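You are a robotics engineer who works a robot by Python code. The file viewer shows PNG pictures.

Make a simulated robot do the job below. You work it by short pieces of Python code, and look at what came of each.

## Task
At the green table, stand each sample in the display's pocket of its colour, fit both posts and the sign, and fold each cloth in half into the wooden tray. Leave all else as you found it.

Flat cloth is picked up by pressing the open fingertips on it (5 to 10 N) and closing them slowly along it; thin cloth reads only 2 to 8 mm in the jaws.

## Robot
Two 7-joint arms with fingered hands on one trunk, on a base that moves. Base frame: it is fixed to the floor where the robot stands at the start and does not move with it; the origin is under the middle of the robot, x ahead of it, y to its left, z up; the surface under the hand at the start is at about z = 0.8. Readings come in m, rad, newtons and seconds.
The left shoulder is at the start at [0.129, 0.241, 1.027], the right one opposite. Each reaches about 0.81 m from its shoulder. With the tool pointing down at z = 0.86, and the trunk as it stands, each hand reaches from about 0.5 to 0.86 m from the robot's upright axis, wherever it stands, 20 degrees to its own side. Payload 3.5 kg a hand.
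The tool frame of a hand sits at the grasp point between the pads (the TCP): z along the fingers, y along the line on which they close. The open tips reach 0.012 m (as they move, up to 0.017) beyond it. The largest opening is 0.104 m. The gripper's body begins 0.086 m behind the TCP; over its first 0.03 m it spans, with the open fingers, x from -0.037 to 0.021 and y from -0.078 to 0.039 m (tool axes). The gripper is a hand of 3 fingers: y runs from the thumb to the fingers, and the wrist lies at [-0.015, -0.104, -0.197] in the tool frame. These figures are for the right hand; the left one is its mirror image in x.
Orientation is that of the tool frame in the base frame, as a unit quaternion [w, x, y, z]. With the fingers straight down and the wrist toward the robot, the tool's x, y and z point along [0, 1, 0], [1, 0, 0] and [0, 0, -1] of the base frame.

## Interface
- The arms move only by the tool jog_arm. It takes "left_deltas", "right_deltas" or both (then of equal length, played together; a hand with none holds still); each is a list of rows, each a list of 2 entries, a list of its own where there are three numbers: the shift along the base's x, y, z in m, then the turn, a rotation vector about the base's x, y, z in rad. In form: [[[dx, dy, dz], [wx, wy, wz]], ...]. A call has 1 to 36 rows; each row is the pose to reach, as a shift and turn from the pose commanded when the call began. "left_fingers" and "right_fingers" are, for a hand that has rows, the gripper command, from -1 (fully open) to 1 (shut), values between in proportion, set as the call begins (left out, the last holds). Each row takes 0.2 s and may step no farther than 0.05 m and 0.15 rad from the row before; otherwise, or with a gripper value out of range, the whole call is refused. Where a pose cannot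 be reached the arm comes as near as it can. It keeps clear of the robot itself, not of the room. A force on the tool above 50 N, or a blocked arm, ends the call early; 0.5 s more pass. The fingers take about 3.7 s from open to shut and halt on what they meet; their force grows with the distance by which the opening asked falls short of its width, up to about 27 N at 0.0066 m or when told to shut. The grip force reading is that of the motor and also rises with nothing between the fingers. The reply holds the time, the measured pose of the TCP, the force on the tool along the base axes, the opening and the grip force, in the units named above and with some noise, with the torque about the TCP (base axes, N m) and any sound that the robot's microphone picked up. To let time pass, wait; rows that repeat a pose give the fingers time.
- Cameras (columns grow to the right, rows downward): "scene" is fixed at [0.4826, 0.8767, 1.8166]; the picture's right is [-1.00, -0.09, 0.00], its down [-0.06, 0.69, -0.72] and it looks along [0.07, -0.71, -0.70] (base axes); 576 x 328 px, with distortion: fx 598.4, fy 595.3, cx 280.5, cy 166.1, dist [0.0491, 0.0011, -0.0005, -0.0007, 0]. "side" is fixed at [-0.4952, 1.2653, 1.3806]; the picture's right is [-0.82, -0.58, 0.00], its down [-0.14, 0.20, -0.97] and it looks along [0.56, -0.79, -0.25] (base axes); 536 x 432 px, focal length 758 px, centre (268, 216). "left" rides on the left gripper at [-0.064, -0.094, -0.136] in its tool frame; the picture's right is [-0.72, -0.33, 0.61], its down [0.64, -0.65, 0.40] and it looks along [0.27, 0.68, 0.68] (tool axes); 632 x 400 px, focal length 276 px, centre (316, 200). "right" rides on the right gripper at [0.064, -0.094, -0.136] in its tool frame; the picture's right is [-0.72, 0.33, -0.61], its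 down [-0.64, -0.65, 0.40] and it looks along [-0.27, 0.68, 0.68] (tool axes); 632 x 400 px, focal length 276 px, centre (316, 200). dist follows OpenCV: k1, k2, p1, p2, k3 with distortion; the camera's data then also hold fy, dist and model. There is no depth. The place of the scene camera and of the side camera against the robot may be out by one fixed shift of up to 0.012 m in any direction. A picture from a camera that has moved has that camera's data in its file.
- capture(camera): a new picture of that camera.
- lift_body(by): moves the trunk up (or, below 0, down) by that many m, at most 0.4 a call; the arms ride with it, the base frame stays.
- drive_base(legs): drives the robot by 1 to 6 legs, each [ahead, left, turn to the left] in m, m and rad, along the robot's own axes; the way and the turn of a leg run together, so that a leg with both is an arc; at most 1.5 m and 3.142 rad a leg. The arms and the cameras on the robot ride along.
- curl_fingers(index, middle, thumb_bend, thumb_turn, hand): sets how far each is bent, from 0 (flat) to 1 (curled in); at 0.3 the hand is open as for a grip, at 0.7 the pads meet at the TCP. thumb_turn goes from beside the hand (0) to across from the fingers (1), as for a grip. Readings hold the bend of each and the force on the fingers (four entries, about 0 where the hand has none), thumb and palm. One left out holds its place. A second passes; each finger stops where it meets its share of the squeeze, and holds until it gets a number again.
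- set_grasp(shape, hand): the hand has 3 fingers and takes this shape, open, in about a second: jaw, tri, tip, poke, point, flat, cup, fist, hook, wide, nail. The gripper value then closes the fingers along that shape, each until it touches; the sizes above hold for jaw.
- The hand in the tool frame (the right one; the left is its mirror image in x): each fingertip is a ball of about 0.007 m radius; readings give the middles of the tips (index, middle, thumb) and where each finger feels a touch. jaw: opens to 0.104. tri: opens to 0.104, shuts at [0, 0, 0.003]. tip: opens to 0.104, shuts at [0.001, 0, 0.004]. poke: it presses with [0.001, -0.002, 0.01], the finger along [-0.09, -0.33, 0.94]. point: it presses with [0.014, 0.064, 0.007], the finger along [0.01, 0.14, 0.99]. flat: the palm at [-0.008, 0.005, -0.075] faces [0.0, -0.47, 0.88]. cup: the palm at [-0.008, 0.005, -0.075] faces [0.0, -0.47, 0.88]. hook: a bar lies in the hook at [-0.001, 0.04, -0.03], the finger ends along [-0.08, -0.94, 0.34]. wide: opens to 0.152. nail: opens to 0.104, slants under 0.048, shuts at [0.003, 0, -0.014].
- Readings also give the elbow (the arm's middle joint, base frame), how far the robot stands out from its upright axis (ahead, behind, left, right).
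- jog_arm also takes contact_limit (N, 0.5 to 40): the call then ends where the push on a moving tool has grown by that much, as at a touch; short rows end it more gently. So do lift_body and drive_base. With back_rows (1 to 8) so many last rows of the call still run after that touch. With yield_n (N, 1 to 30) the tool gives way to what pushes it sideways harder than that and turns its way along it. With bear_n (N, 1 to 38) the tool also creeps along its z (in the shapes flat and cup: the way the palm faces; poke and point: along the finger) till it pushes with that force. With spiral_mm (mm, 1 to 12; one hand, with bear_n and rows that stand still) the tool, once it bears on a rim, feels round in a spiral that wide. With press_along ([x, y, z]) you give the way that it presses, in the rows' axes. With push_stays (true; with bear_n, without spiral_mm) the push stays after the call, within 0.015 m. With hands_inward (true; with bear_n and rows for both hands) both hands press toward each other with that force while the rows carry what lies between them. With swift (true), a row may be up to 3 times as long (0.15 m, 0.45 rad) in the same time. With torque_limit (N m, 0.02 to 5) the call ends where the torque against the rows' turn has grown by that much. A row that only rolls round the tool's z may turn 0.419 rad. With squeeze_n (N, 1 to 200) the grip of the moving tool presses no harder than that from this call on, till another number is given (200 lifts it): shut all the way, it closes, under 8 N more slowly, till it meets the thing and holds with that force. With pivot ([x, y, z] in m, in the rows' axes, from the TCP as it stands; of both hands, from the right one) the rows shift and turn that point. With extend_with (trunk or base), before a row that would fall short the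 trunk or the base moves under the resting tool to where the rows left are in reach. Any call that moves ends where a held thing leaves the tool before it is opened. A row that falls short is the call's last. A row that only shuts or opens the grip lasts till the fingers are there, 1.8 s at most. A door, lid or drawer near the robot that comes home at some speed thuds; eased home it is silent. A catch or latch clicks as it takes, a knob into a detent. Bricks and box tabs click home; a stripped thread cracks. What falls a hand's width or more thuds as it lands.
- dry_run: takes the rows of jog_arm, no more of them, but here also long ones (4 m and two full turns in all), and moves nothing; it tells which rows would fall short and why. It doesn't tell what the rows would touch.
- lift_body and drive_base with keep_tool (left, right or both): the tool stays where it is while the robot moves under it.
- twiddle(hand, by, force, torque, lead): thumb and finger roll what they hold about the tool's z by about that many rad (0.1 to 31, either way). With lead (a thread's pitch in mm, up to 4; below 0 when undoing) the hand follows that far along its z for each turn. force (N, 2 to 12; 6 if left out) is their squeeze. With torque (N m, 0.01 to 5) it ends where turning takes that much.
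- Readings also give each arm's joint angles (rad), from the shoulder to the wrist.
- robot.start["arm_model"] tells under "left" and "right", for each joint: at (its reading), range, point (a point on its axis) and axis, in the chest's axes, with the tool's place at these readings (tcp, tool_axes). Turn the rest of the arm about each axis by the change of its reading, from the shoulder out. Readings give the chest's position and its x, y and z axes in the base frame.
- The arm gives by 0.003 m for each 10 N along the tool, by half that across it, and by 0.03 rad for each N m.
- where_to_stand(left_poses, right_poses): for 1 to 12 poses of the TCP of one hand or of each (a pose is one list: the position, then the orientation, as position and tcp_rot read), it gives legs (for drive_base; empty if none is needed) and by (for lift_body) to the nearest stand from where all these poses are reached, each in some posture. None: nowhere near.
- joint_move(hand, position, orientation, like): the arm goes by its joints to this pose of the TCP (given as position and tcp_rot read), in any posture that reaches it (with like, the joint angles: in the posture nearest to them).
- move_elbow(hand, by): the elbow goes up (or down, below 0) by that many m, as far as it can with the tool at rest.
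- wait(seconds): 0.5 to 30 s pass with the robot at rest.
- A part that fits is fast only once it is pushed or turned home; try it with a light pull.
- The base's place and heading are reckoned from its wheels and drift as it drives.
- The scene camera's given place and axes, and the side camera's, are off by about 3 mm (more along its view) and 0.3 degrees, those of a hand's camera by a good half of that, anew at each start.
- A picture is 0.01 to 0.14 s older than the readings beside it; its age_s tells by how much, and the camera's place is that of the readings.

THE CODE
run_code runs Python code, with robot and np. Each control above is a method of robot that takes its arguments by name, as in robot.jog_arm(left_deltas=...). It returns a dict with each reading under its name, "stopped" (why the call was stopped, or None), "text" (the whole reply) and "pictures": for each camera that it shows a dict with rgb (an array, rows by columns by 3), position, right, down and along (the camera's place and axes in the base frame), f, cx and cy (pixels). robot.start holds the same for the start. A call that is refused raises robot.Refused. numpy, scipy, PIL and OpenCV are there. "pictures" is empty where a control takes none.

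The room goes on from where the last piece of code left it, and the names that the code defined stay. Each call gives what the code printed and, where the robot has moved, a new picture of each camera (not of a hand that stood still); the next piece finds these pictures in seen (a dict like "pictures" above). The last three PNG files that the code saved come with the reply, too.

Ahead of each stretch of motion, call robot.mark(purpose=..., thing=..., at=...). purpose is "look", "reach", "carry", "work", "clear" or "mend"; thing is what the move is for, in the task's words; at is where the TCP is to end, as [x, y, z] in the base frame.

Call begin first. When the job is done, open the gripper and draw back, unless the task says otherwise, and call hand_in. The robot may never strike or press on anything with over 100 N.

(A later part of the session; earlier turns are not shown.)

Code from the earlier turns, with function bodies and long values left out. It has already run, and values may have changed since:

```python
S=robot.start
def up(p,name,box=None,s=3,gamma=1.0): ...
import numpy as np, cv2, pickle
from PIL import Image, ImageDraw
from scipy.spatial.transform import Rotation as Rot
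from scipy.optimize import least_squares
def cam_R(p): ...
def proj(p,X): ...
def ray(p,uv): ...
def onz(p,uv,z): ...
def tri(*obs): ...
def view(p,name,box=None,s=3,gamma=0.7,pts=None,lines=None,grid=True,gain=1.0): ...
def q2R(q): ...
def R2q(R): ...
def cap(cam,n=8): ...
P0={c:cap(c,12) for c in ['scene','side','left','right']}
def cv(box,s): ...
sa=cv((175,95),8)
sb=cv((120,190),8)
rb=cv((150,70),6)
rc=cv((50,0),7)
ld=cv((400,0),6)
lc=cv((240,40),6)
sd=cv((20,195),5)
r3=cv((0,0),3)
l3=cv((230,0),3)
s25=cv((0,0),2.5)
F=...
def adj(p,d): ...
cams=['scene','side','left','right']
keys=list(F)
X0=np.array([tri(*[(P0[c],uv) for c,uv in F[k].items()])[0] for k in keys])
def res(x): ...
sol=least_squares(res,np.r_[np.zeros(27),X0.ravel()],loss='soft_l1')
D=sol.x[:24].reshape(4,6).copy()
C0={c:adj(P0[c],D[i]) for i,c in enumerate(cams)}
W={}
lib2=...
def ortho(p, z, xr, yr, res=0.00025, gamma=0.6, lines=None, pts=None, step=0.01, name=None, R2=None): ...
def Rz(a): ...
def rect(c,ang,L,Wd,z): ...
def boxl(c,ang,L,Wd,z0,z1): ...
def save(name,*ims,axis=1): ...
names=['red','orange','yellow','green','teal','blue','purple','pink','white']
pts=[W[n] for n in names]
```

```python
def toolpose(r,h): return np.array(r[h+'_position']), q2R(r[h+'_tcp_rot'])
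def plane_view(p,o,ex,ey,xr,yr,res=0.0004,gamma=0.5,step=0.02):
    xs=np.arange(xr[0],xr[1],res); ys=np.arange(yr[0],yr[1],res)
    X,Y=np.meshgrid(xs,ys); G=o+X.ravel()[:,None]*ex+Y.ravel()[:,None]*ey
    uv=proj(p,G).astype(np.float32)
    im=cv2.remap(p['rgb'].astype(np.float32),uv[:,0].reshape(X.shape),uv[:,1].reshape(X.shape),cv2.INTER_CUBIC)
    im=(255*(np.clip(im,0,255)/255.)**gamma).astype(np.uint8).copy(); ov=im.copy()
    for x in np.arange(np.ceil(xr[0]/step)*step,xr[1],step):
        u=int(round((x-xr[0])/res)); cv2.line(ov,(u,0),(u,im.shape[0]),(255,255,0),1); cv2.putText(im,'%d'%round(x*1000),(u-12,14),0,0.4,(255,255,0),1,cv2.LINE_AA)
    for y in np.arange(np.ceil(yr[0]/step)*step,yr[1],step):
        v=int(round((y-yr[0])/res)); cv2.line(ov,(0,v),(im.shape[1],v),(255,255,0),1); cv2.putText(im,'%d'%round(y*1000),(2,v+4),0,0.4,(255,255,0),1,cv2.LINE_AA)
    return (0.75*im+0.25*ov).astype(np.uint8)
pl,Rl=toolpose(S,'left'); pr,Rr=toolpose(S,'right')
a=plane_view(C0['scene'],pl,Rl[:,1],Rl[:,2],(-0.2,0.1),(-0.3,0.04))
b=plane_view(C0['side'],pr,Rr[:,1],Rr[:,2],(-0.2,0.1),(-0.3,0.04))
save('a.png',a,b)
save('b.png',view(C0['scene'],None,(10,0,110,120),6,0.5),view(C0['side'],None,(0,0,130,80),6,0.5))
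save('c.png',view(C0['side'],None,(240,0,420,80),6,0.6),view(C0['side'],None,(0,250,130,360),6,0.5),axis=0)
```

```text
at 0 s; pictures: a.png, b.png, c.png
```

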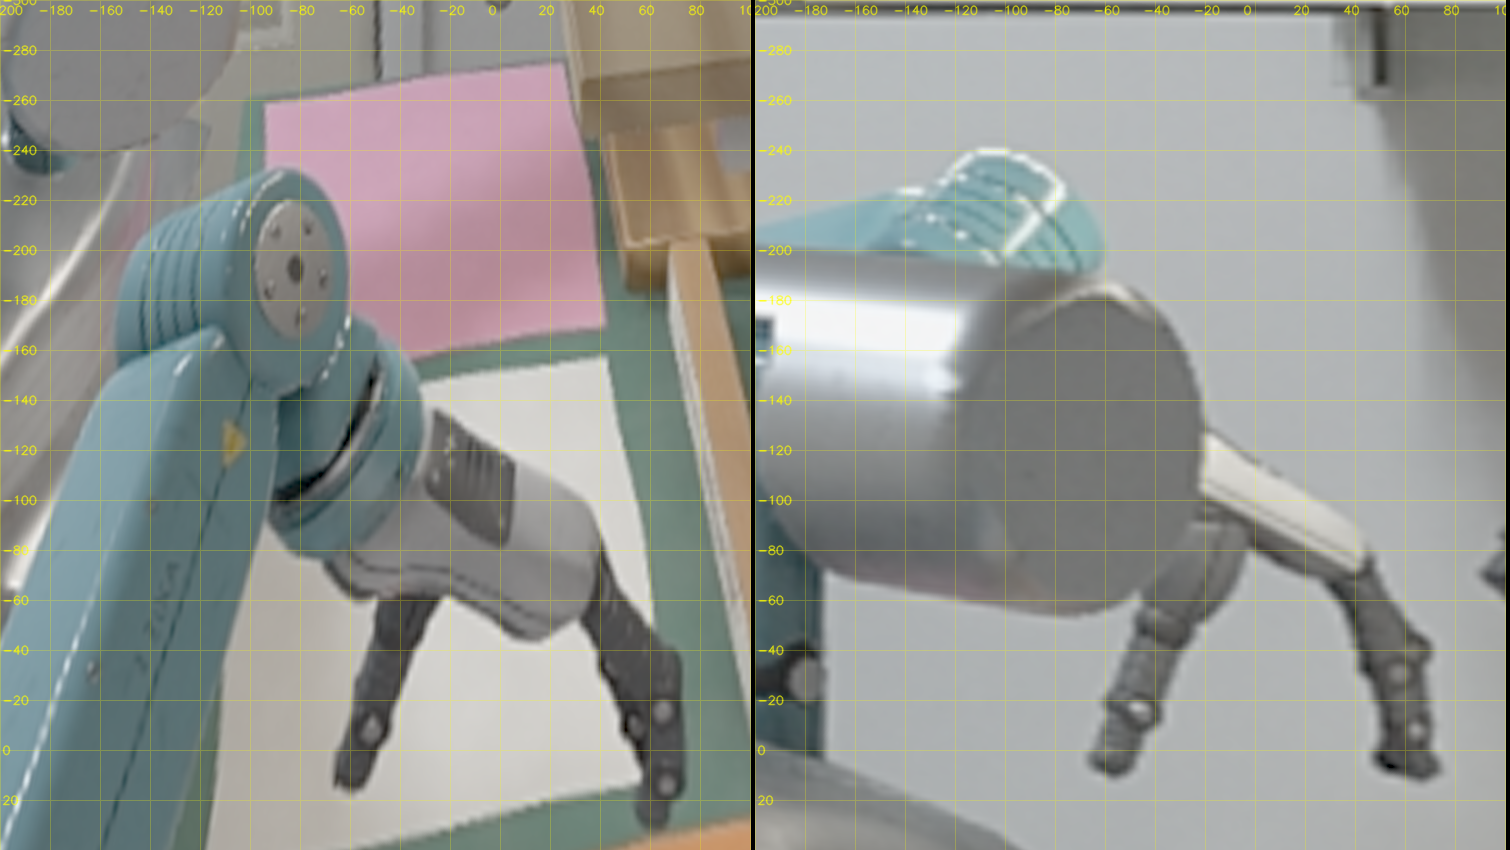

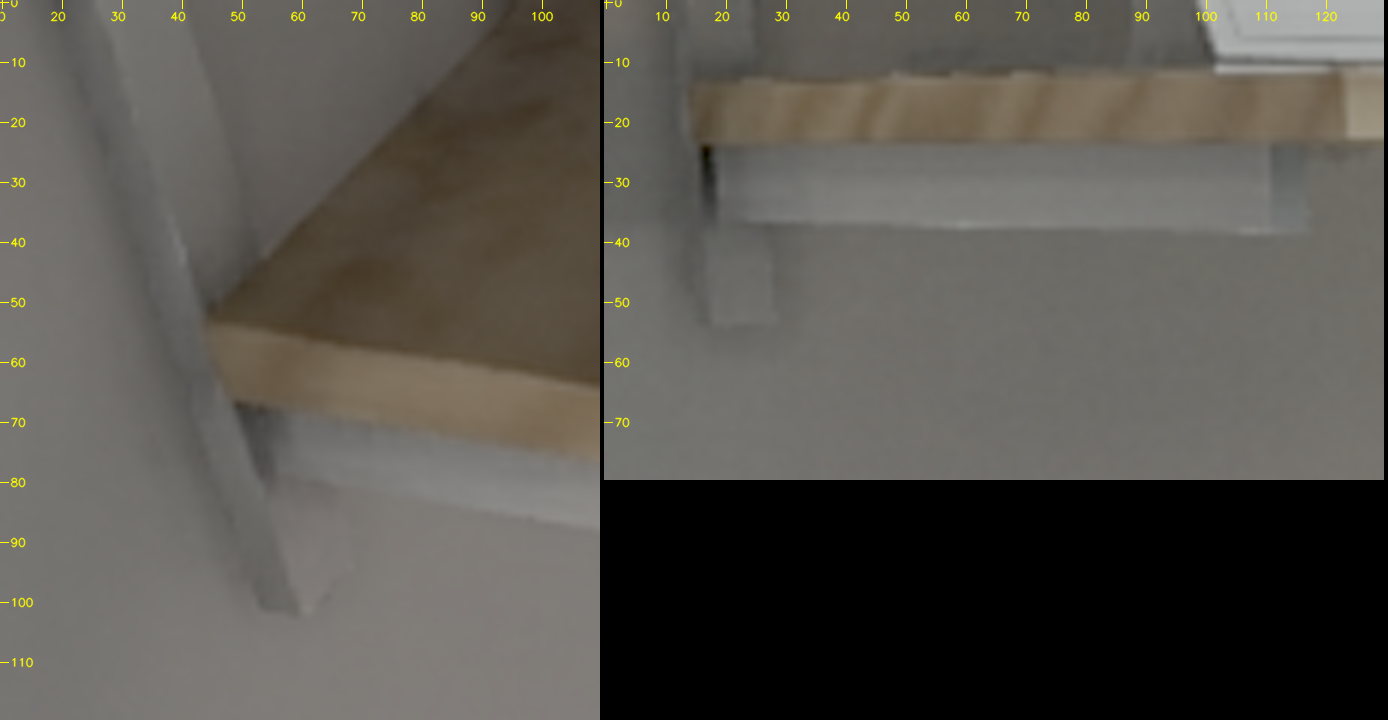

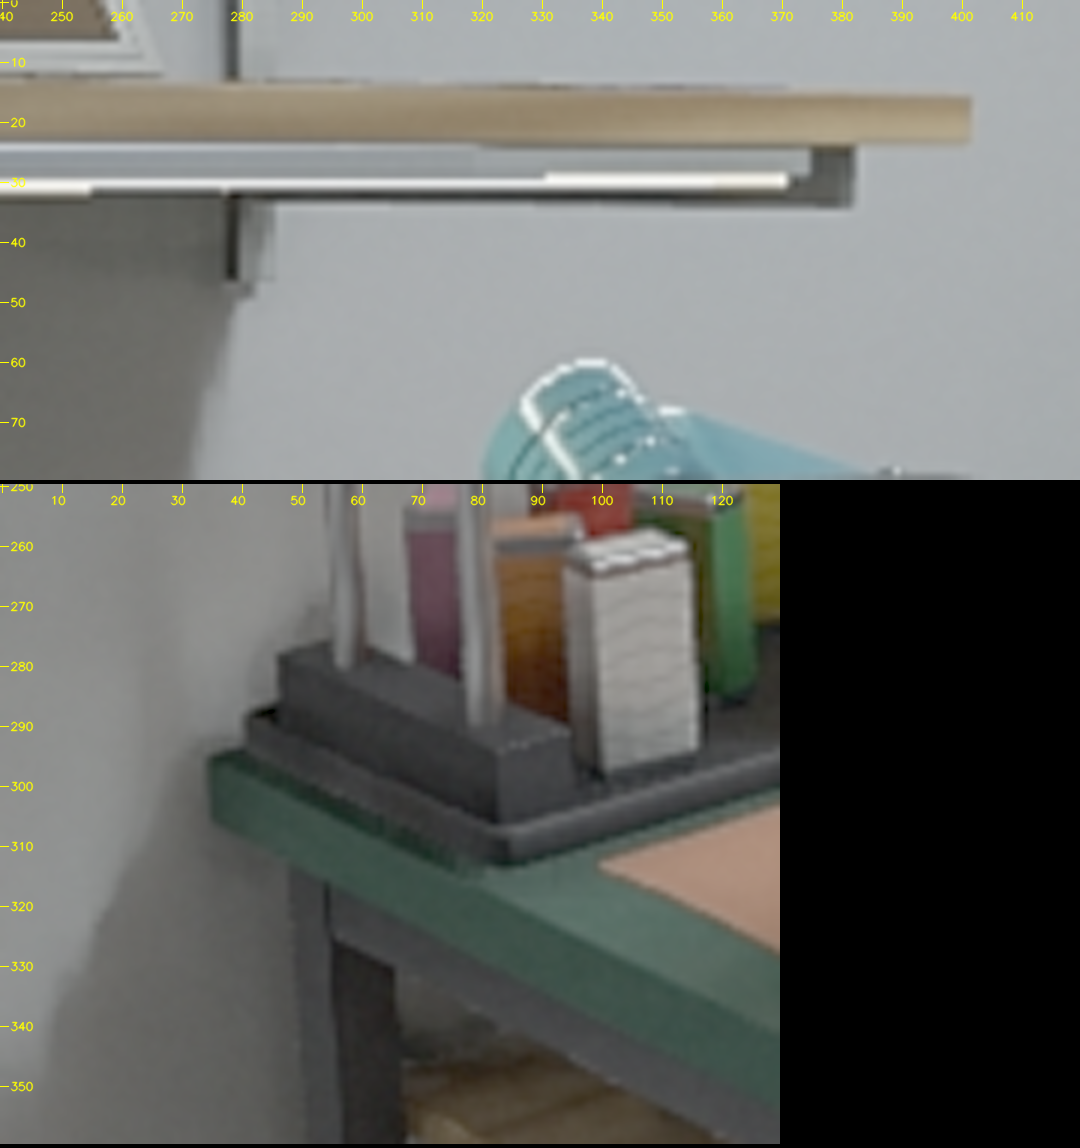

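```python
lib3=r'''
from scipy.ndimage import map_coordinates, gaussian_filter
def prep(p):
    if '_g' not in p:
        im=np.sqrt(np.clip(p['rgb'].astype(np.float32),0,255)/255.)*255
        p['_g']=im
    return p['_g']
def edge_search(p,uv,n,rng=2.5,wcol=1.0,sign=None):
    im=prep(p); t=np.arange(-rng-1,rng+1.01,0.25)
    tang=np.stack([-n[:,1],n[:,0]],1); prof=0
    for o in(-0.7,0,0.7):
        P=uv[:,None,:]+t[None,:,None]*n[:,None,:]+o*tang[:,None,:]
        prof=prof+np.stack([map_coordinates(im[...,c],[P[...,1],P[...,0]],order=1,mode='nearest') for c in range(3)],-1)/3
    d=prof[:,6:]-prof[:,:-6]; tt=(t[6:]+t[:-6])/2
    if sign is None:
        m=d.mean(-1,keepdims=True); g=np.sqrt(3*m[...,0]**2+wcol**2*((d-m)**2).sum(-1))
    else: g=np.clip(d@np.array(sign,float),0,None)
    gw=g*np.exp(-0.5*(tt/(1.5*rng))**2)
    i=np.clip(gw.argmax(1),1,len(tt)-2); k=np.arange(len(i))
    a,b,c=g[k,i-1],g[k,i],g[k,i+1]; den=a-2*b+c
    off=tt[i]+0.25*np.clip(np.where(den<-1e-6,0.5*(a-c)/np.minimum(den,-1e-6),0),-1,1)
    ok=(gw.argmax(1)>0)&(gw.argmax(1)<len(tt)-1)
    return off,b*ok
def ray_box(o,X,box):
    c,R,h=box; oo=(o-c)@R; d=(X-o)@R
    with np.errstate(divide='ignore',invalid='ignore'):
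        t1=(-h-oo)/d; t2=(h-oo)/d
    tn=np.minimum(t1,t2).max(1); tf=np.maximum(t1,t2).min(1)
    L=np.linalg.norm(X-o,axis=1)
    return (tn<tf)&(tn>0)&(tn<1-0.0015/L)
def ray_caps(o,X,a,b,r):
    t=np.linspace(0,1,max(2,int(np.linalg.norm(b-a)/r*2)+1)); Cc=a+t[:,None]*(b-a)
    d=X-o; L=np.linalg.norm(d,axis=1); d=d/L[:,None]
    s=d@(Cc-o).T; dist2=((Cc-o)**2).sum(1)[None]-s**2
    return ((dist2<r*r)&(s<L[:,None]-0.001)&(s>0)).any(1)
def fit_edges(model,x0,views,prior,rngs=(3,2,1.5,1.5),occ=None,minc=8,ds=0.002,verbose=True,wcol=1.5):
    # model(x,p)-> list of (A,B) segments for picture p (same list length for all x)
    x0=np.array(x0,float); x=x0.copy(); prior=np.array(prior,float)
    for rng in rngs:
        data=[]
        for vi,p in enumerate(views):
            pv=p(x) if callable(p) else p
            segs=np.array(model(x,vi)); idx=[];ts=[]
            if len(segs)==0: continue
            for j,(A,B) in enumerate(segs):
                L=np.linalg.norm(B-A); n=max(2,int(L/ds)); e=min(0.3,0.002/L)
                for t in np.linspace(e,1-e,n): idx.append(j); ts.append(t)
            idx=np.array(idx); ts=np.array(ts)[:,None]
            X=segs[idx,0]*(1-ts)+segs[idx,1]*ts; uv=proj(pv,X)
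            d=proj(pv,X+1e-3*(segs[idx,1]-segs[idx,0]))-uv; d/=np.linalg.norm(d,axis=1,keepdims=True); n=np.stack([-d[:,1],d[:,0]],1)
            H,Wd=pv['rgb'].shape[:2]
            ok=(uv[:,0]>4)&(uv[:,0]<Wd-5)&(uv[:,1]>4)&(uv[:,1]<H-5)&((X-pv['position'])@pv['along']>0.02)
            if occ is not None: ok&=~occ(x,vi,pv,X,uv)
            if ok.sum()==0: continue
            off,g=edge_search(pv,uv[ok],n[ok],rng,wcol); k=g>minc
            data.append((vi,idx[ok][k],ts[ok][k],(uv[ok]+off[:,None]*n[ok])[k],n[ok][k],np.clip(g[k]/30,0.3,1)))
        def res(x):
            r=[(x-x0)/prior]
            for vi,idx,ts,tg,n,w in data:
                segs=np.array(model(x,vi)); X=segs[idx,0]*(1-ts)+segs[idx,1]*ts
                pv=views[vi](x) if callable(views[vi]) else views[vi]
                r.append(((proj(pv,X)-tg)*n).sum(1)*w/0.4)
            return np.concatenate(r)
        s=least_squares(res,x,loss='cauchy',x_scale=prior,max_nfev=30); x=s.x
    r=s.fun[len(x):]*0.4
    info=dict(n=[len(d[1]) for d in data],med=float(np.median(np.abs(r))) if len(r) else None,inl=float((np.abs(r)<0.5).mean()) if len(r) else None)
    try: info['sd']=np.sqrt(np.diag(np.linalg.inv(s.jac.T@s.jac)))
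    except Exception: pass
    if verbose: print('fit',x,info)
    return x,info
def segs_of(L): return [(a,b) for a,b in zip(L[:-1],L[1:])]
'''
open('lib3.py','w').write(lib3); exec(lib3)
TH=np.radians(-9.8); RT=Rz(TH)
for k,o in dict(up_back=dict(scene=(53.5,101),side=(17.5,53.5)),up_fr=dict(scene=(60,102),side=(23,54))).items():
    X,e=tri(*[(C0[c],uv) for c,uv in o.items()]); print(k,X,X@RT,e)
for k in W: print(k,W[k]@RT)
PK={'red':(0,1),'orange':(0,0),'yellow':(0,-1),'green':(1,1),'teal':(1,0),'blue':(1,-1),'purple':(2,1),'pink':(2,0),'white':(2,-1)}
def disp_parts(x):
    cx,cy,th,z1,dz,pa,pb,L,Wd,L2,W2=x[:11]; R=Rz(th); out={}
    for n,(i,j) in PK.items():
        c=np.array([cx,cy,0])+R@[(i-1)*pa,j*pb,0]; z=z1+(i-1)*dz
        out[n]=(np.r_[c[:2],z],rect(c,th+np.pi/2,L,Wd,z),rect(c,th+np.pi/2,L2,W2,z))
    return out
def m(x,vi):
    s=[]
    for n,(c,a,b) in disp_parts(x).items():
        if vi!=1 and n in('red','green'): continue
        s+=segs_of(a)+segs_of(b)
    return s
xd,info=fit_edges(m,[0.6725,-0.1285,TH,0.8516,0.0222,0.0539,0.063,0.040,0.024,0.056,0.040],[C0['scene'],C0['right'],C0['left']],[.003,.003,.03,.003,.002,.002,.002,.003,.003,.003,.003],rngs=(2,1.5,1.2))
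print(np.degrees(xd[2]))
L=[q for v in disp_parts(xd).values() for q in v[1:]]
view(C0['scene'],'a.png',(175,95,345,235),8,0.6,lines=L); view(C0['right'],'b.png',(150,70,345,270),6,0.6,lines=L)
```

```text
up_back [0.8379 0.2651 1.3201] [0.7805 0.4039 1.3201] [[1.0, -1.3], [-1.0, 0.6]]
up_fr [0.8298 0.2605 1.3179] [0.7733 0.398  1.3179] [[2.2, -2.7], [-2.0, 1.2]]
holeL [0.7382 0.1002 0.8746]
dTFL [0.6038 0.1165 0.8749]
dBFL [0.6047 0.1167 0.8018]
dTBL [0.7648 0.117  0.8736]
dTFLi [0.6048 0.0831 0.8725]
dTFRi [ 0.6048 -0.1064  0.8733]
dTFR [ 0.6038 -0.1415  0.8732]
sTBL [0.5454 0.114  0.8502]
sTFL [0.5204 0.1135 0.8493]
sBFL [0.5201 0.1132 0.8014]
sTBR [ 0.5445 -0.1445  0.8476]
sTFR [ 0.5186 -0.1439  0.8491]
oBR [0.5753 0.1393 0.8024]
oBL [0.578  0.3738 0.8023]
oFL [0.341  0.3765 0.8025]
oFR [0.3391 0.1427 0.801 ]
wBL [0.4765 0.1139 0.8015]
wBR [ 0.474  -0.1219  0.799 ]
pBL [ 0.4761 -0.1431  0.8004]
wFL [0.24   0.118  0.8022]
postA [0.7257 0.3771 0.9977]
postB [0.636  0.3765 0.9975]
postAb [0.7263 0.3795 0.8426]
postBb [0.6361 0.3792 0.8422]
yellow [0.7448 0.1962 0.89  ]
teal [0.6886 0.1794 0.8899]
blue [0.6294 0.1748 0.8897]
red [0.7504 0.263  0.89  ]
green [0.6888 0.2579 0.8899]
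purple [0.6221 0.223  0.89  ]
pink [0.7422 0.3289 0.8899]
orange [0.686  0.3279 0.8897]
white [0.6416 0.315  0.8897]
Pwhite [ 0.7377 -0.0747  0.8741]
Ppink [ 0.7386 -0.0119  0.8731]
Ppurple [0.7384 0.0512 0.8738]
Pblue [ 0.6837 -0.0747  0.8519]
Pteal [ 0.6845 -0.0121  0.8519]
Pyellow [ 0.6302 -0.0749  0.8294]
Porange [ 0.6307 -0.0123  0.8293]
Pgreen [0.6856 0.0513 0.8514]
Pred [0.6314 0.0506 0.8284]
fit [ 0.6726 -0.1281 -0.1722  0.8521  0.0219  0.0539  0.0629  0.0395  0.0247  0.054   0.0438] {'n': [1055, 1404, 312], 'med': 0.16015396961554948, 'inl': 0.9220498015156983, 'sd': array([0.0001, 0.    , 0.0005, 0.0001, 0.0001, 0.0001, 0.    , 0.0001, 0.0001, 0.0001, 0.0001])}
-9.864995637570074
at 0 s; pictures: a.png, b.png
```

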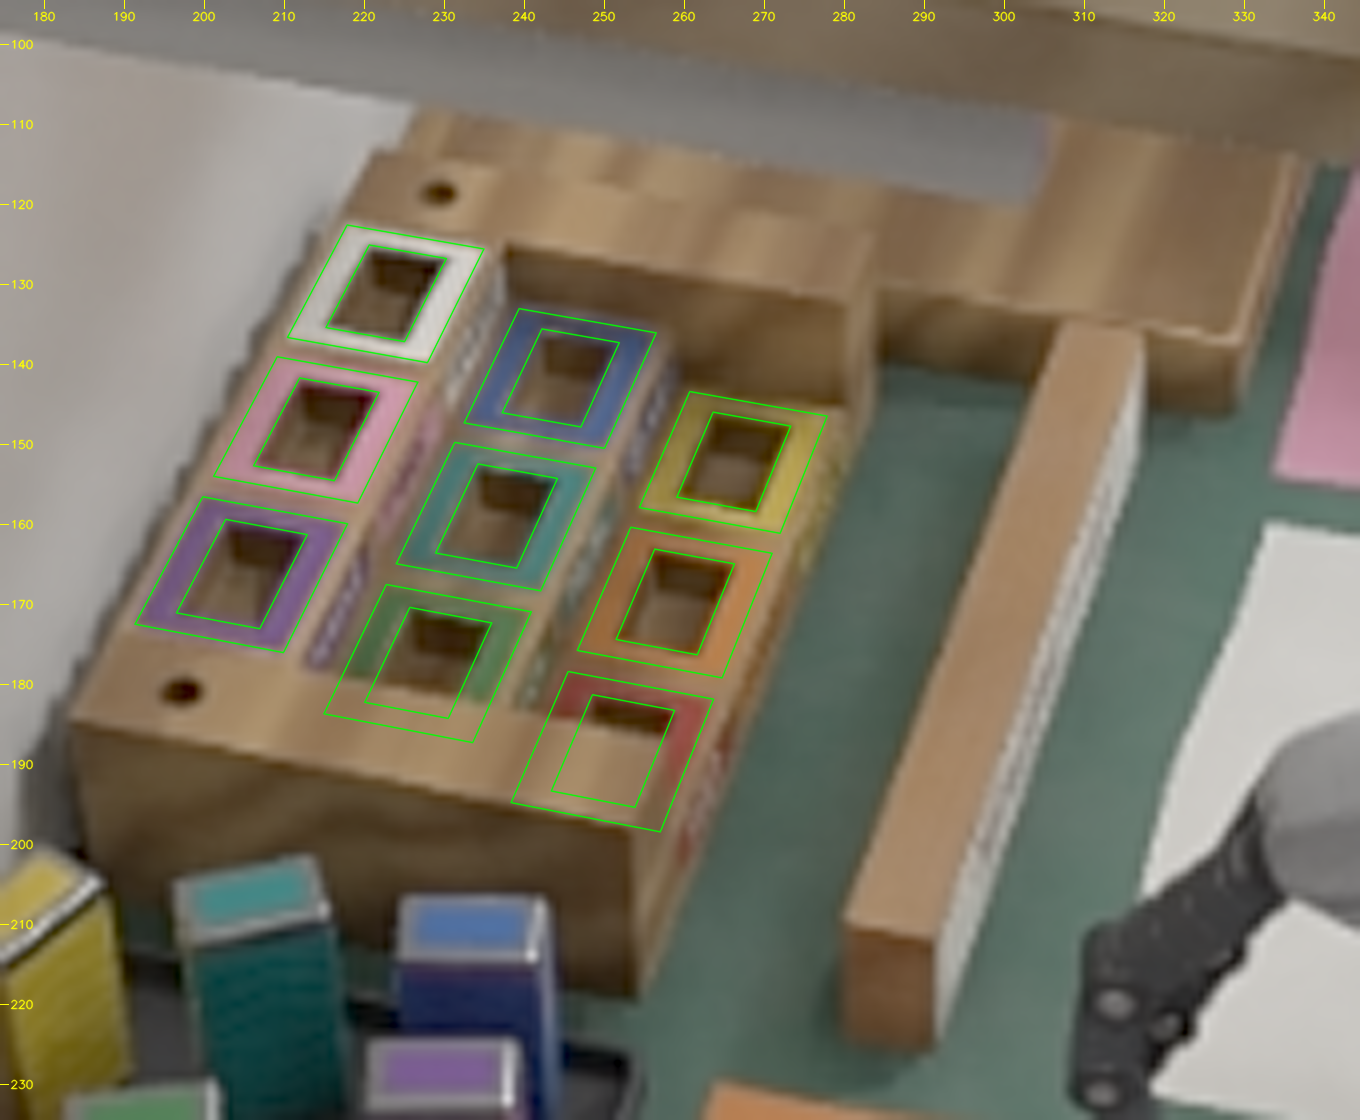

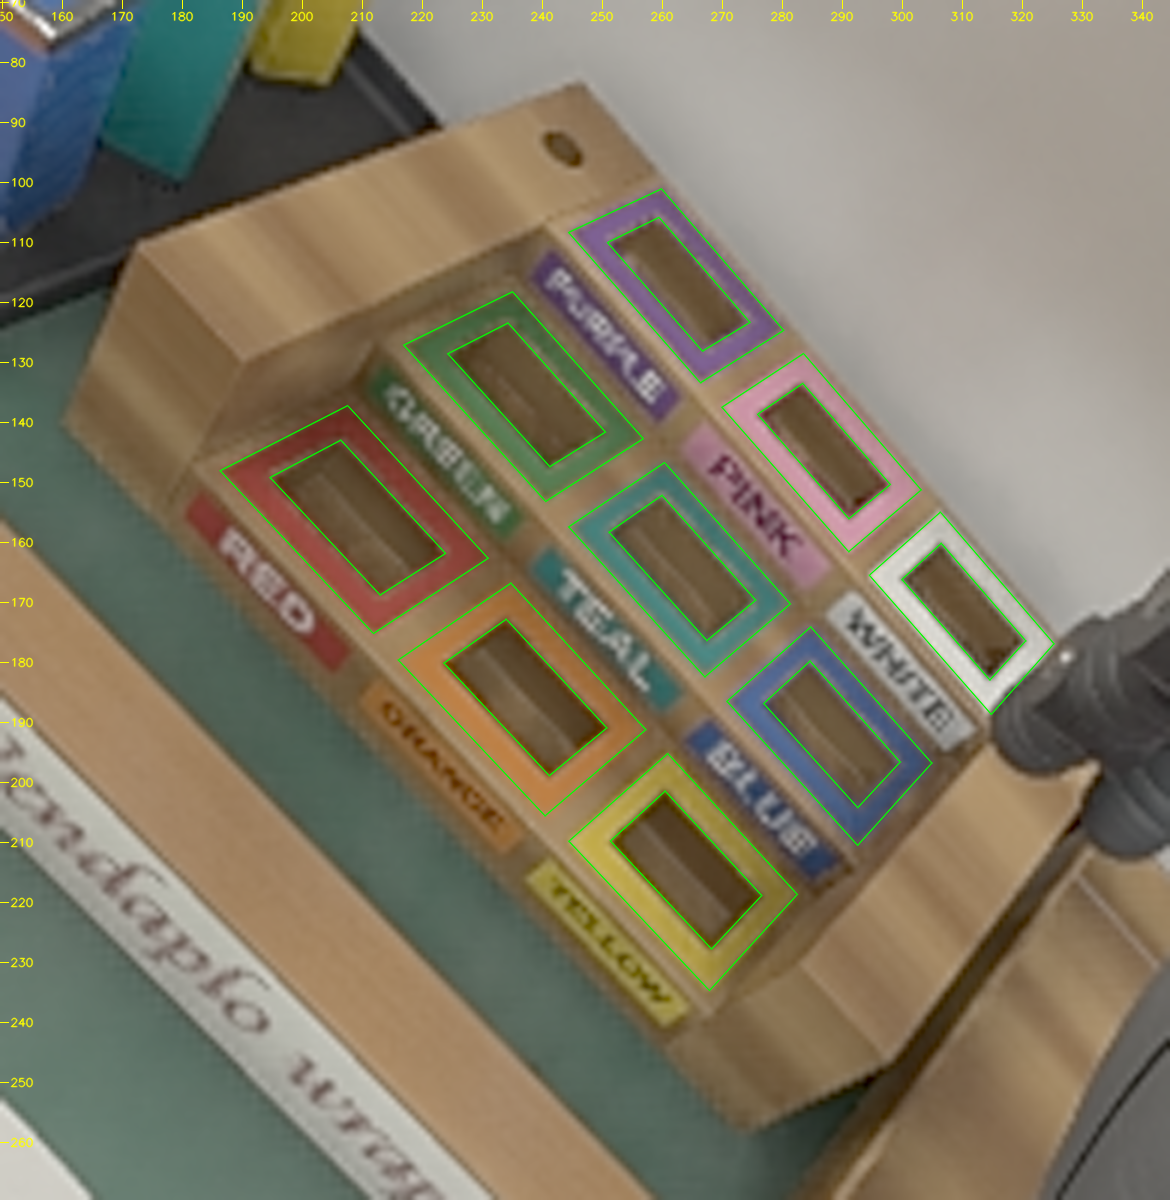

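```python
lib4=r'''
def box_edges(c,R,h,campos,top=True,bottom=True,zcut=0.0):
    o=(np.array(campos)-c)@R; vis={(k,s):s*o[k]>h[k] for k in range(3) for s in(-1,1)}
    out=[]
    for k in range(3):
        i,j=[q for q in range(3) if q!=k]
        for si in(-1,1):
            for sj in(-1,1):
                if not(vis[(i,si)] or vis[(j,sj)]): continue
                if k!=2 and ((sj==1 and not top) or (sj==-1 and not bottom)): continue
                out.append((k,i,si,j,sj,vis[(i,si)] and vis[(j,sj)]))
    return out
def edges_xyz(E,c,R,h,zcut=0.0):
    s=[]
    for k,i,si,j,sj,inner in E:
        A=np.zeros(3); A[i]=si*h[i]; A[j]=sj*h[j]; B=A.copy(); A[k]=-h[k]; B[k]=h[k]
        if k==2: B[k]-=zcut
        s.append((c+R@A,c+R@B))
    return s
'''
open('lib4.py','w').write(lib4); exec(lib4)
ang0=dict(blue=3,purple=4,teal=18,green=13,yellow=60,red=79,pink=126,orange=50,white=74)
SM={n:np.array([W[n][0],W[n][1],np.radians(ang0[n])]) for n in names}
dims=np.array([0.036,0.022,0.805,0.890,0.028,0.014])
views=[C0[c] for c in cams]
def sbox(s,d): return (np.array([s[0],s[1],(d[2]+d[3])/2]),Rz(s[2]),np.array([d[0]/2,d[1]/2,(d[3]-d[2])/2]))
posts=[(W['postAb'],W['postA']),(W['postBb'],W['postB'])]
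holder=(RT@np.array([0.681,0.379,0.822]),RT,np.array([0.075,0.017,0.02]))
rim=(RT@np.array([0.597,0.27,0.808]),RT,np.array([0.004,0.14,0.008]))
EV={(n,vi):box_edges(*sbox(SM[n],dims),views[vi]['position'],top=False) for n in names for vi in range(4)}
def m(x,vi):
    d=x[27:]; s=[]
    for i,n in enumerate(names):
        q=x[3*i:3*i+3]; s+=edges_xyz(EV[(n,vi)],*sbox(q,d),zcut=0.007)
        if vi!=1: s+=segs_of(rect(q,q[2],d[4],d[5],d[3]))
    return s
def occ(x,vi,p,X,uv):
    o=np.array(p['position']); k=np.zeros(len(X),bool)
    for i in range(9): k|=ray_box(o,X,sbox(x[3*i:3*i+3],x[27:]-[0.001,0.001,0,0,0,0]))
    for b in(holder,rim): k|=ray_box(o,X,b)
    for a,b in posts: k|=ray_caps(o,X,a,b,0.008)
    return k
xs,info=fit_edges(m,np.r_[np.concatenate([SM[n] for n in names]),dims],views,[.002,.002,.1]*9+[.002]*6,rngs=(1.5,1.2,1.0),occ=occ,ds=0.003,verbose=False)
print(info['n'],info['med'],info['inl']); dims=xs[27:]; print(dims)
for i,n in enumerate(names): SM[n]=xs[3*i:3*i+3]; print(n,SM[n][:2],np.degrees(SM[n][2]).round(1),np.degrees(info['sd'][3*i+2]).round(2))
L=[]
view(C0['scene'],'a.png',(120,190,270,328),8,0.6,lines=[np.array(s) for s in m(xs,0)])
view(C0['left'],'b.png',(300,40,470,190),8,0.6,lines=[np.array(s) for s in m(xs,2)])
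view(C0['right'],'c.png',(50,0,240,130),7,0.6,lines=[np.array(s) for s in m(xs,3)])
```

```text
[805, 354, 747, 645] 0.24566911161803354 0.7851822814582516
[0.0365 0.0231 0.8071 0.8906 0.0297 0.0146]
red [0.7837 0.1318] 77.7 0.37
orange [0.7315 0.2067] 50.3 0.64
yellow [0.7672 0.0666] 56.3 0.39
green [0.7226 0.1364] 13.5 0.24
teal [0.7089 0.0593] 20.4 0.3
blue [0.6504 0.0648] 3.7 0.24
purple [0.6509 0.114 ] 5.3 0.2
pink [0.7863 0.1975] 128.3 0.77
white [0.685  0.2023] 72.4 0.3
at 0 s; pictures: a.png, b.png, c.png
```

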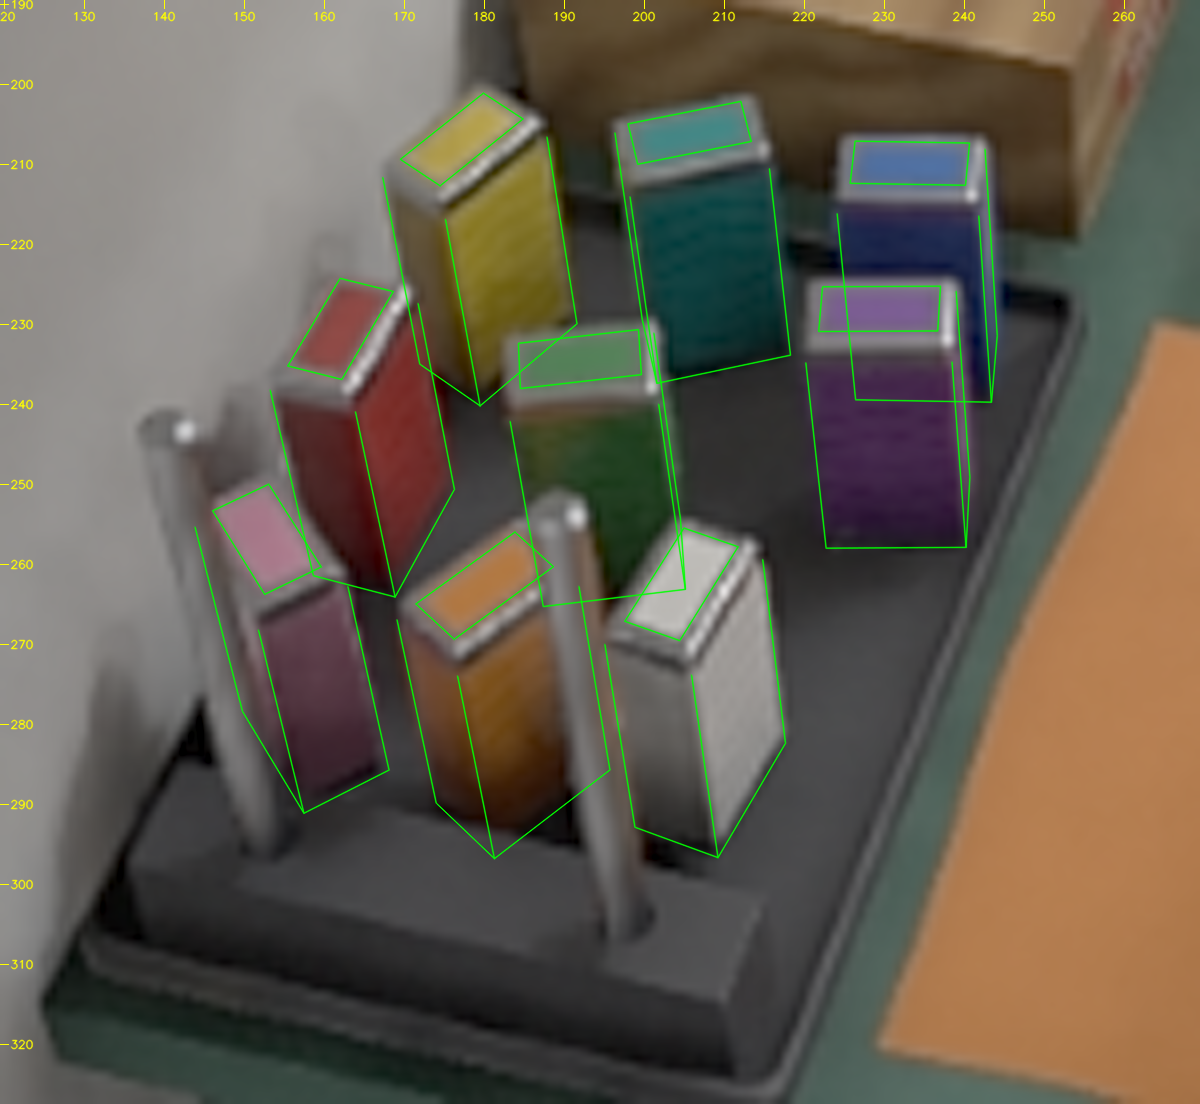

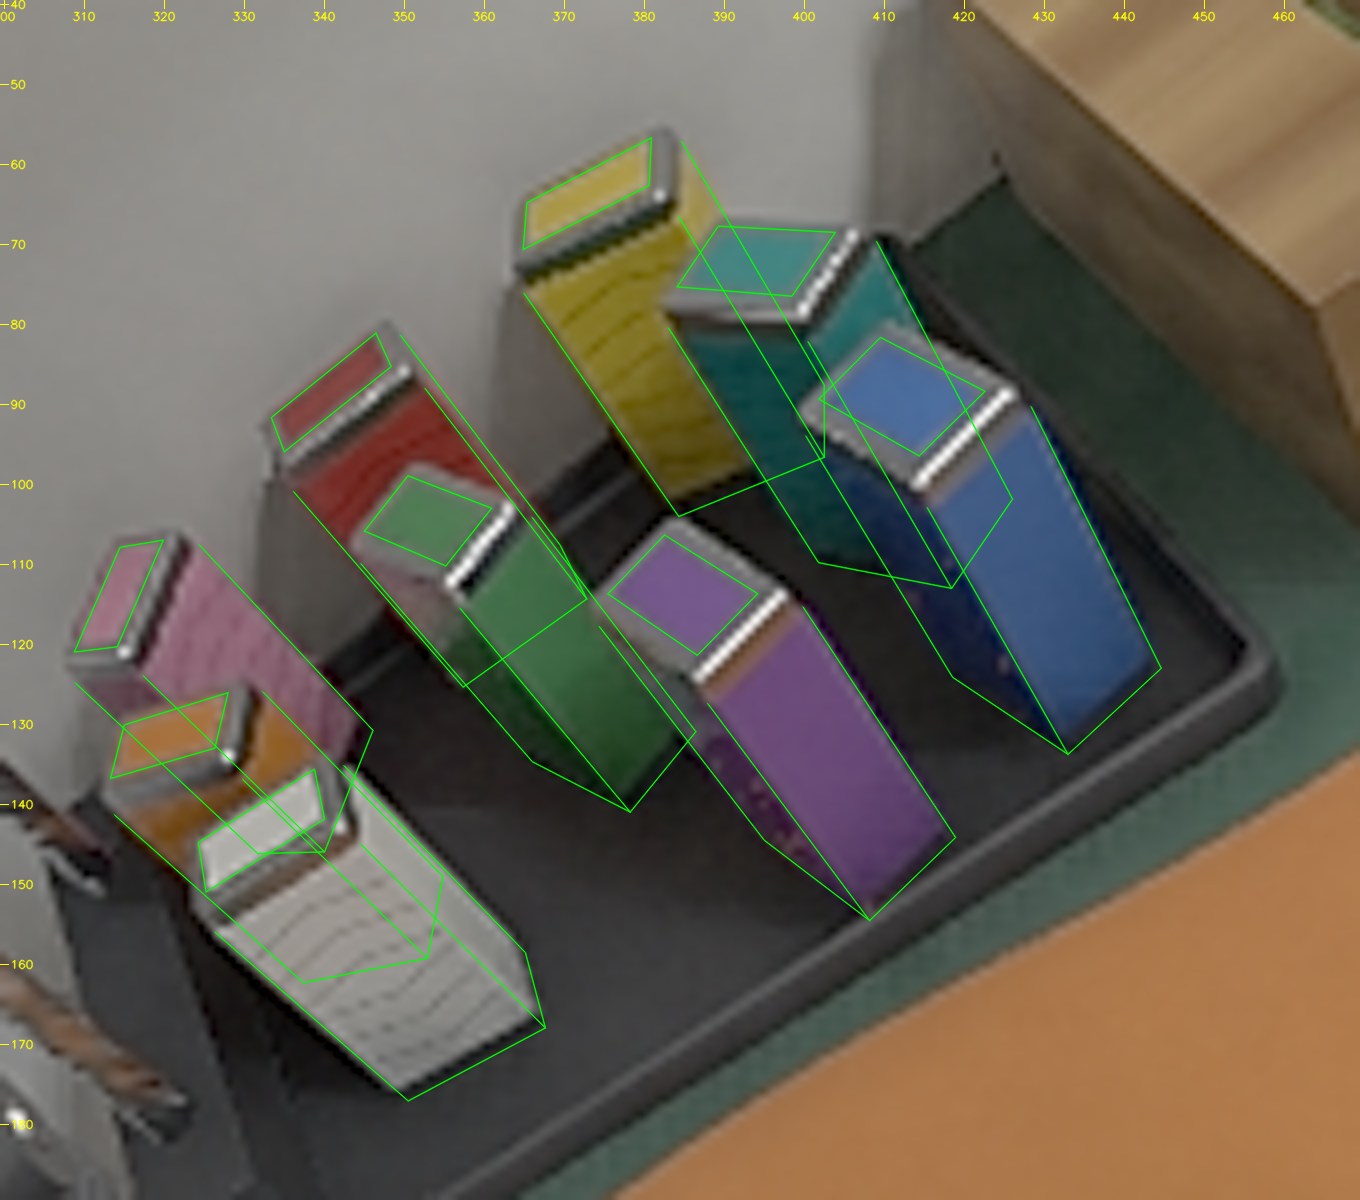

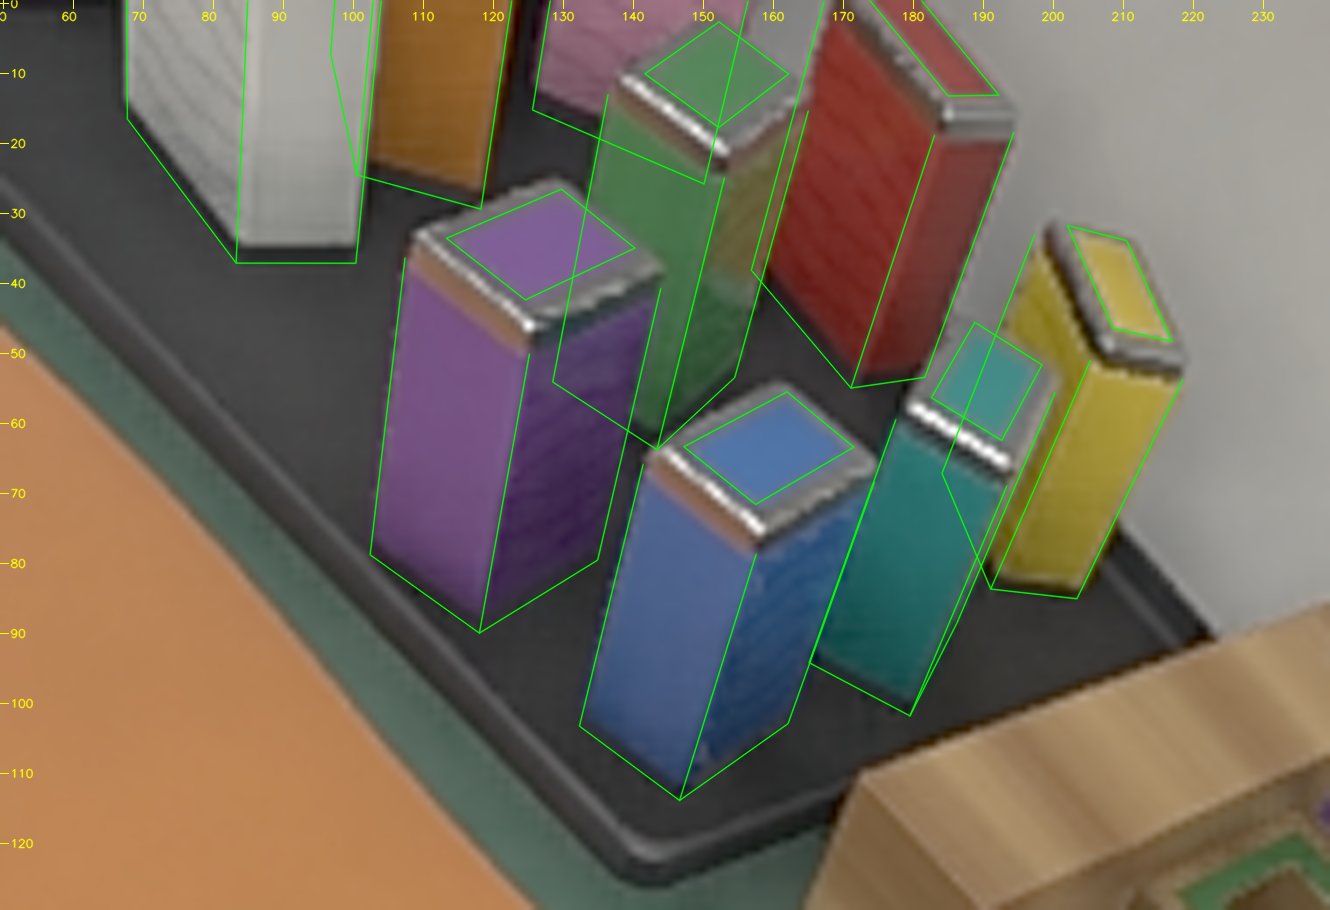

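```python
def prep(p):
    if '_g2' not in p: p['_g2']=np.clip(p['rgb'].astype(np.float32),0,255)*1.3
    return p['_g2']
xs[29]=0.8102
xs,info=fit_edges(m,xs,views,[.002,.002,.1]*9+[.002]*6,rngs=(1.2,1.0,1.0),occ=occ,ds=0.003,verbose=False)
print(info['n'],info['med'],info['inl']); dims=xs[27:]; print(dims)
for i,n in enumerate(names): SM[n]=xs[3*i:3*i+3]; print(n,SM[n][:2],np.degrees(SM[n][2]).round(1))
lib5=r'''
def rodr(a,t):
    K=np.array([[0,-a[2],a[1]],[a[2],0,-a[0]],[-a[1],a[0],0]]); return np.eye(3)+np.sin(t)*K+(1-np.cos(t))*K@K
class Arm:
    def __init__(s,m):
        s.at=np.array(m['at']); s.rg=np.array(m['range']); s.pt=np.array(m['point']); s.ax=np.array(m['axis']); s.ax/=np.linalg.norm(s.ax,axis=1,keepdims=True)
        s.tcp=np.array(m['tcp']); s.R=Rot.from_matrix(np.array(m['tool_axes']).T).as_matrix()
    def fk(s,q,chest):
        R=chest[1].copy(); t=chest[0].copy(); P=[];A=[]
        for i in range(7):
            P.append(R@s.pt[i]+t); A.append(R@s.ax[i])
            Ri=rodr(s.ax[i],q[i]-s.at[i]); t=t+R@(s.pt[i]-Ri@s.pt[i]); R=R@Ri
        return R@s.tcp+t,R@s.R,np.array(P),np.array(A)
    def ik(s,p,Rd,chest,q0,it=60,mar=0.03):
        q=np.array(q0,float); lo=s.rg[:,0]+mar; hi=s.rg[:,1]-mar
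        for k in range(it):
            x,R,P,A=s.fk(q,chest); e=np.r_[p-x,0.3*Rot.from_matrix(Rd@R.T).as_rotvec()]
            if np.linalg.norm(e)<1e-4: break
            J=np.r_[np.cross(A,x-P).T,0.3*A.T]; act=np.ones(7)
            for _ in range(3):
                Jw=J*act; dq=Jw.T@np.linalg.solve(Jw@Jw.T+2e-4*np.eye(6),e)
                bad=((q<=lo+1e-6)&(dq<0))|((q>=hi-1e-6)&(dq>0))
                if not bad.any(): break
                act[bad]=0
            mx=np.abs(dq).max()
            q=np.clip(q+dq*min(1,0.3/max(mx,1e-9)),lo,hi)
        return q,np.linalg.norm(e)
def chest_of(r): return (np.array(r['chest position']),Rot.from_matrix(np.array(r['chest axes']).T).as_matrix())
def tool(yaw,roll=0,pitch=0):
    # yaw: heading of tool y (deg). roll: about the pinch line (+ = wrist leans to the left of that heading). pitch: + = fingers point toward the heading
    R0=np.array([[0,1,0],[1,0,0],[0,0,-1.]]).T
    return Rz(np.radians(yaw))@rodr(np.array([1.,0,0]),-np.radians(roll))@rodr(np.array([0,1.,0]),-np.radians(pitch))@R0
'''
open('lib5.py','w').write(lib5); exec(lib5)
ARM={h:Arm(S['arm_model'][h]) for h in('left','right')}
ch0=chest_of(S)
for h in ARM:
    x,R,P,A=ARM[h].fk(S[h+'_joint angles'],ch0); print(h,x,S[h+'_position']); print(P)
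def pose(p,R): return [float(v) for v in p]+R2q(R)
DP=disp_parts(xd)
for h in('left','right'):
    ps=[pose([0.784,0.132,0.88],tool(-10)),pose([0.786,0.198,0.88],tool(-10)),pose([0.714,-0.199,0.93],tool(-10)),pose([0.608,-0.181,0.89],tool(-10))]
    r=robot.where_to_stand(**{h+'_poses':ps}); print(h,r['text'])
r=robot.dry_run(left_deltas=[[[0.29,-0.42,-0.11],[0,0,-0.17]]]); print(r['text'])
r=robot.dry_run(left_deltas=[[[0.37,-0.09,-0.16],[0,0,-0.17]]]); print(r['text'])
r=robot.dry_run(right_deltas=[[[0.35,0.30,-0.18],[0,0,-0.17]]]); print(r['text'])
```

```text
[762, 359, 729, 662] 0.17940737306792856 0.8407643312101911
[0.0367 0.0229 0.8124 0.8906 0.0291 0.0146]
red [0.7838 0.1315] 78.9
orange [0.7313 0.2065] 50.4
yellow [0.7672 0.0665] 56.2
green [0.7226 0.1364] 13.4
teal [0.7086 0.0593] 20.7
blue [0.6504 0.0648] 3.6
purple [0.6509 0.114 ] 5.4
pink [0.7866 0.1977] 129.1
white [0.6848 0.2023] 72.8
left [0.4177 0.2213 1.0412] [0.4177, 0.2212, 1.041]
[[0.1291 0.1735 1.0268]
 [0.1291 0.2405 1.0268]
 [0.1622 0.32   1.0547]
 [0.2554 0.4918 1.1395]
 [0.2864 0.416  1.1848]
 [0.3129 0.2364 1.2383]
 [0.3461 0.2364 1.1944]]
right [ 0.4377 -0.1706  1.0634] [0.4377, -0.1704, 1.0637]
[[ 0.1291 -0.1735  1.0268]
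 [ 0.1291 -0.2405  1.0268]
 [ 0.1727 -0.3088  1.0671]
 [ 0.2879 -0.4494  1.1783]
 [ 0.3155 -0.3695  1.2187]
 [ 0.3338 -0.1859  1.261 ]
 [ 0.3668 -0.1859  1.2169]]
left legs: [[0.075, -0.075, 0.0], [0.0, 0.0, -0.524]]
by: 0.1
right legs: [[0.15, 0.3, 0.0]]
by: 0.1
left hand would fall short: row 1 (row 1: joint 2 at its end (1 is at the shoulder); short by 0.069 m and 0.017 rad; no clear posture reaches the last pose from here; it does with the base 0.071 m ahead and -0.071 to the left; with extend_with the robot looks for a place from which the rows are in reach)
left fingertips at the last pose, as now bent (base frame): [[0.764, -0.215, 0.928], [0.768, -0.198, 0.927], [0.65, -0.189, 0.929]]
every row is in reach
left fingertips at the last pose, as now bent (base frame): [[0.844, 0.115, 0.878], [0.848, 0.132, 0.877], [0.73, 0.141, 0.879]]
right hand would fall short: row 1 (row 1: joint 2 at its end (1 is at the shoulder); short by 0.097 m and 0.035 rad; no clear posture reaches the last pose from here; it does with the base 0.2 m ahead and 0.0 to the left; with extend_with the robot looks for a place from which the rows are in reach)
right fingertips at the last pose, as now bent (base frame): [[0.846, 0.126, 0.881], [0.844, 0.109, 0.88], [0.73, 0.14, 0.882]]
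at 0 s; pictures: scene, side
```

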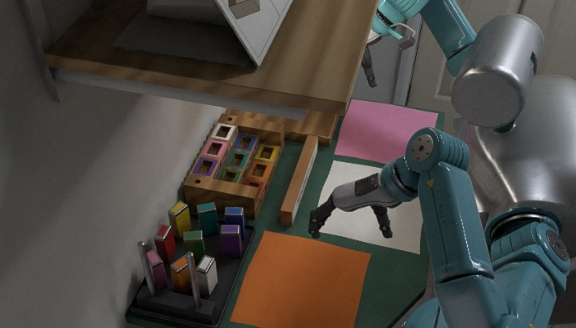

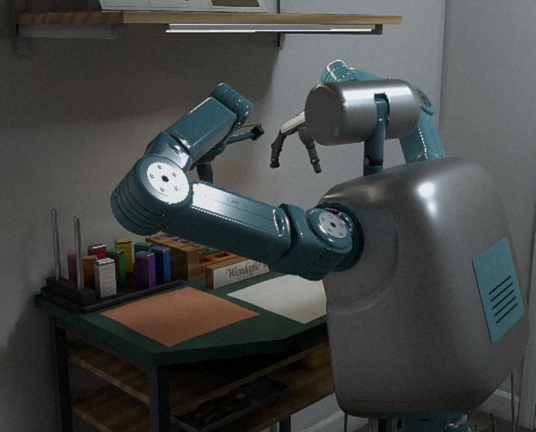

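```python
def stretch(p,box,s,lo=None,hi=None):
    q=dict(p); im=p['rgb'].astype(np.float32); c=im[box[1]:box[3],box[0]:box[2]]
    lo=np.percentile(c,3) if lo is None else lo; hi=np.percentile(c,97) if hi is None else hi
    q['rgb']=np.clip((im-lo)/(hi-lo),0,1)*255; return view(q,None,box,s,1.0)
save('a.png',stretch(C0['scene'],(110,150,210,328),7,30,100),stretch(C0['left'],(290,10,440,160),6,30,110))
view(C0['left'],'b.png',(60,170,480,400),3.4,0.5)
save('c.png',view(C0['scene'],None,(370,200,576,328),5,0.5),view(C0['side'],None,(280,280,536,432),4,0.5),axis=0)
```

```text
at 0 s; pictures: a.png, b.png, c.png
```

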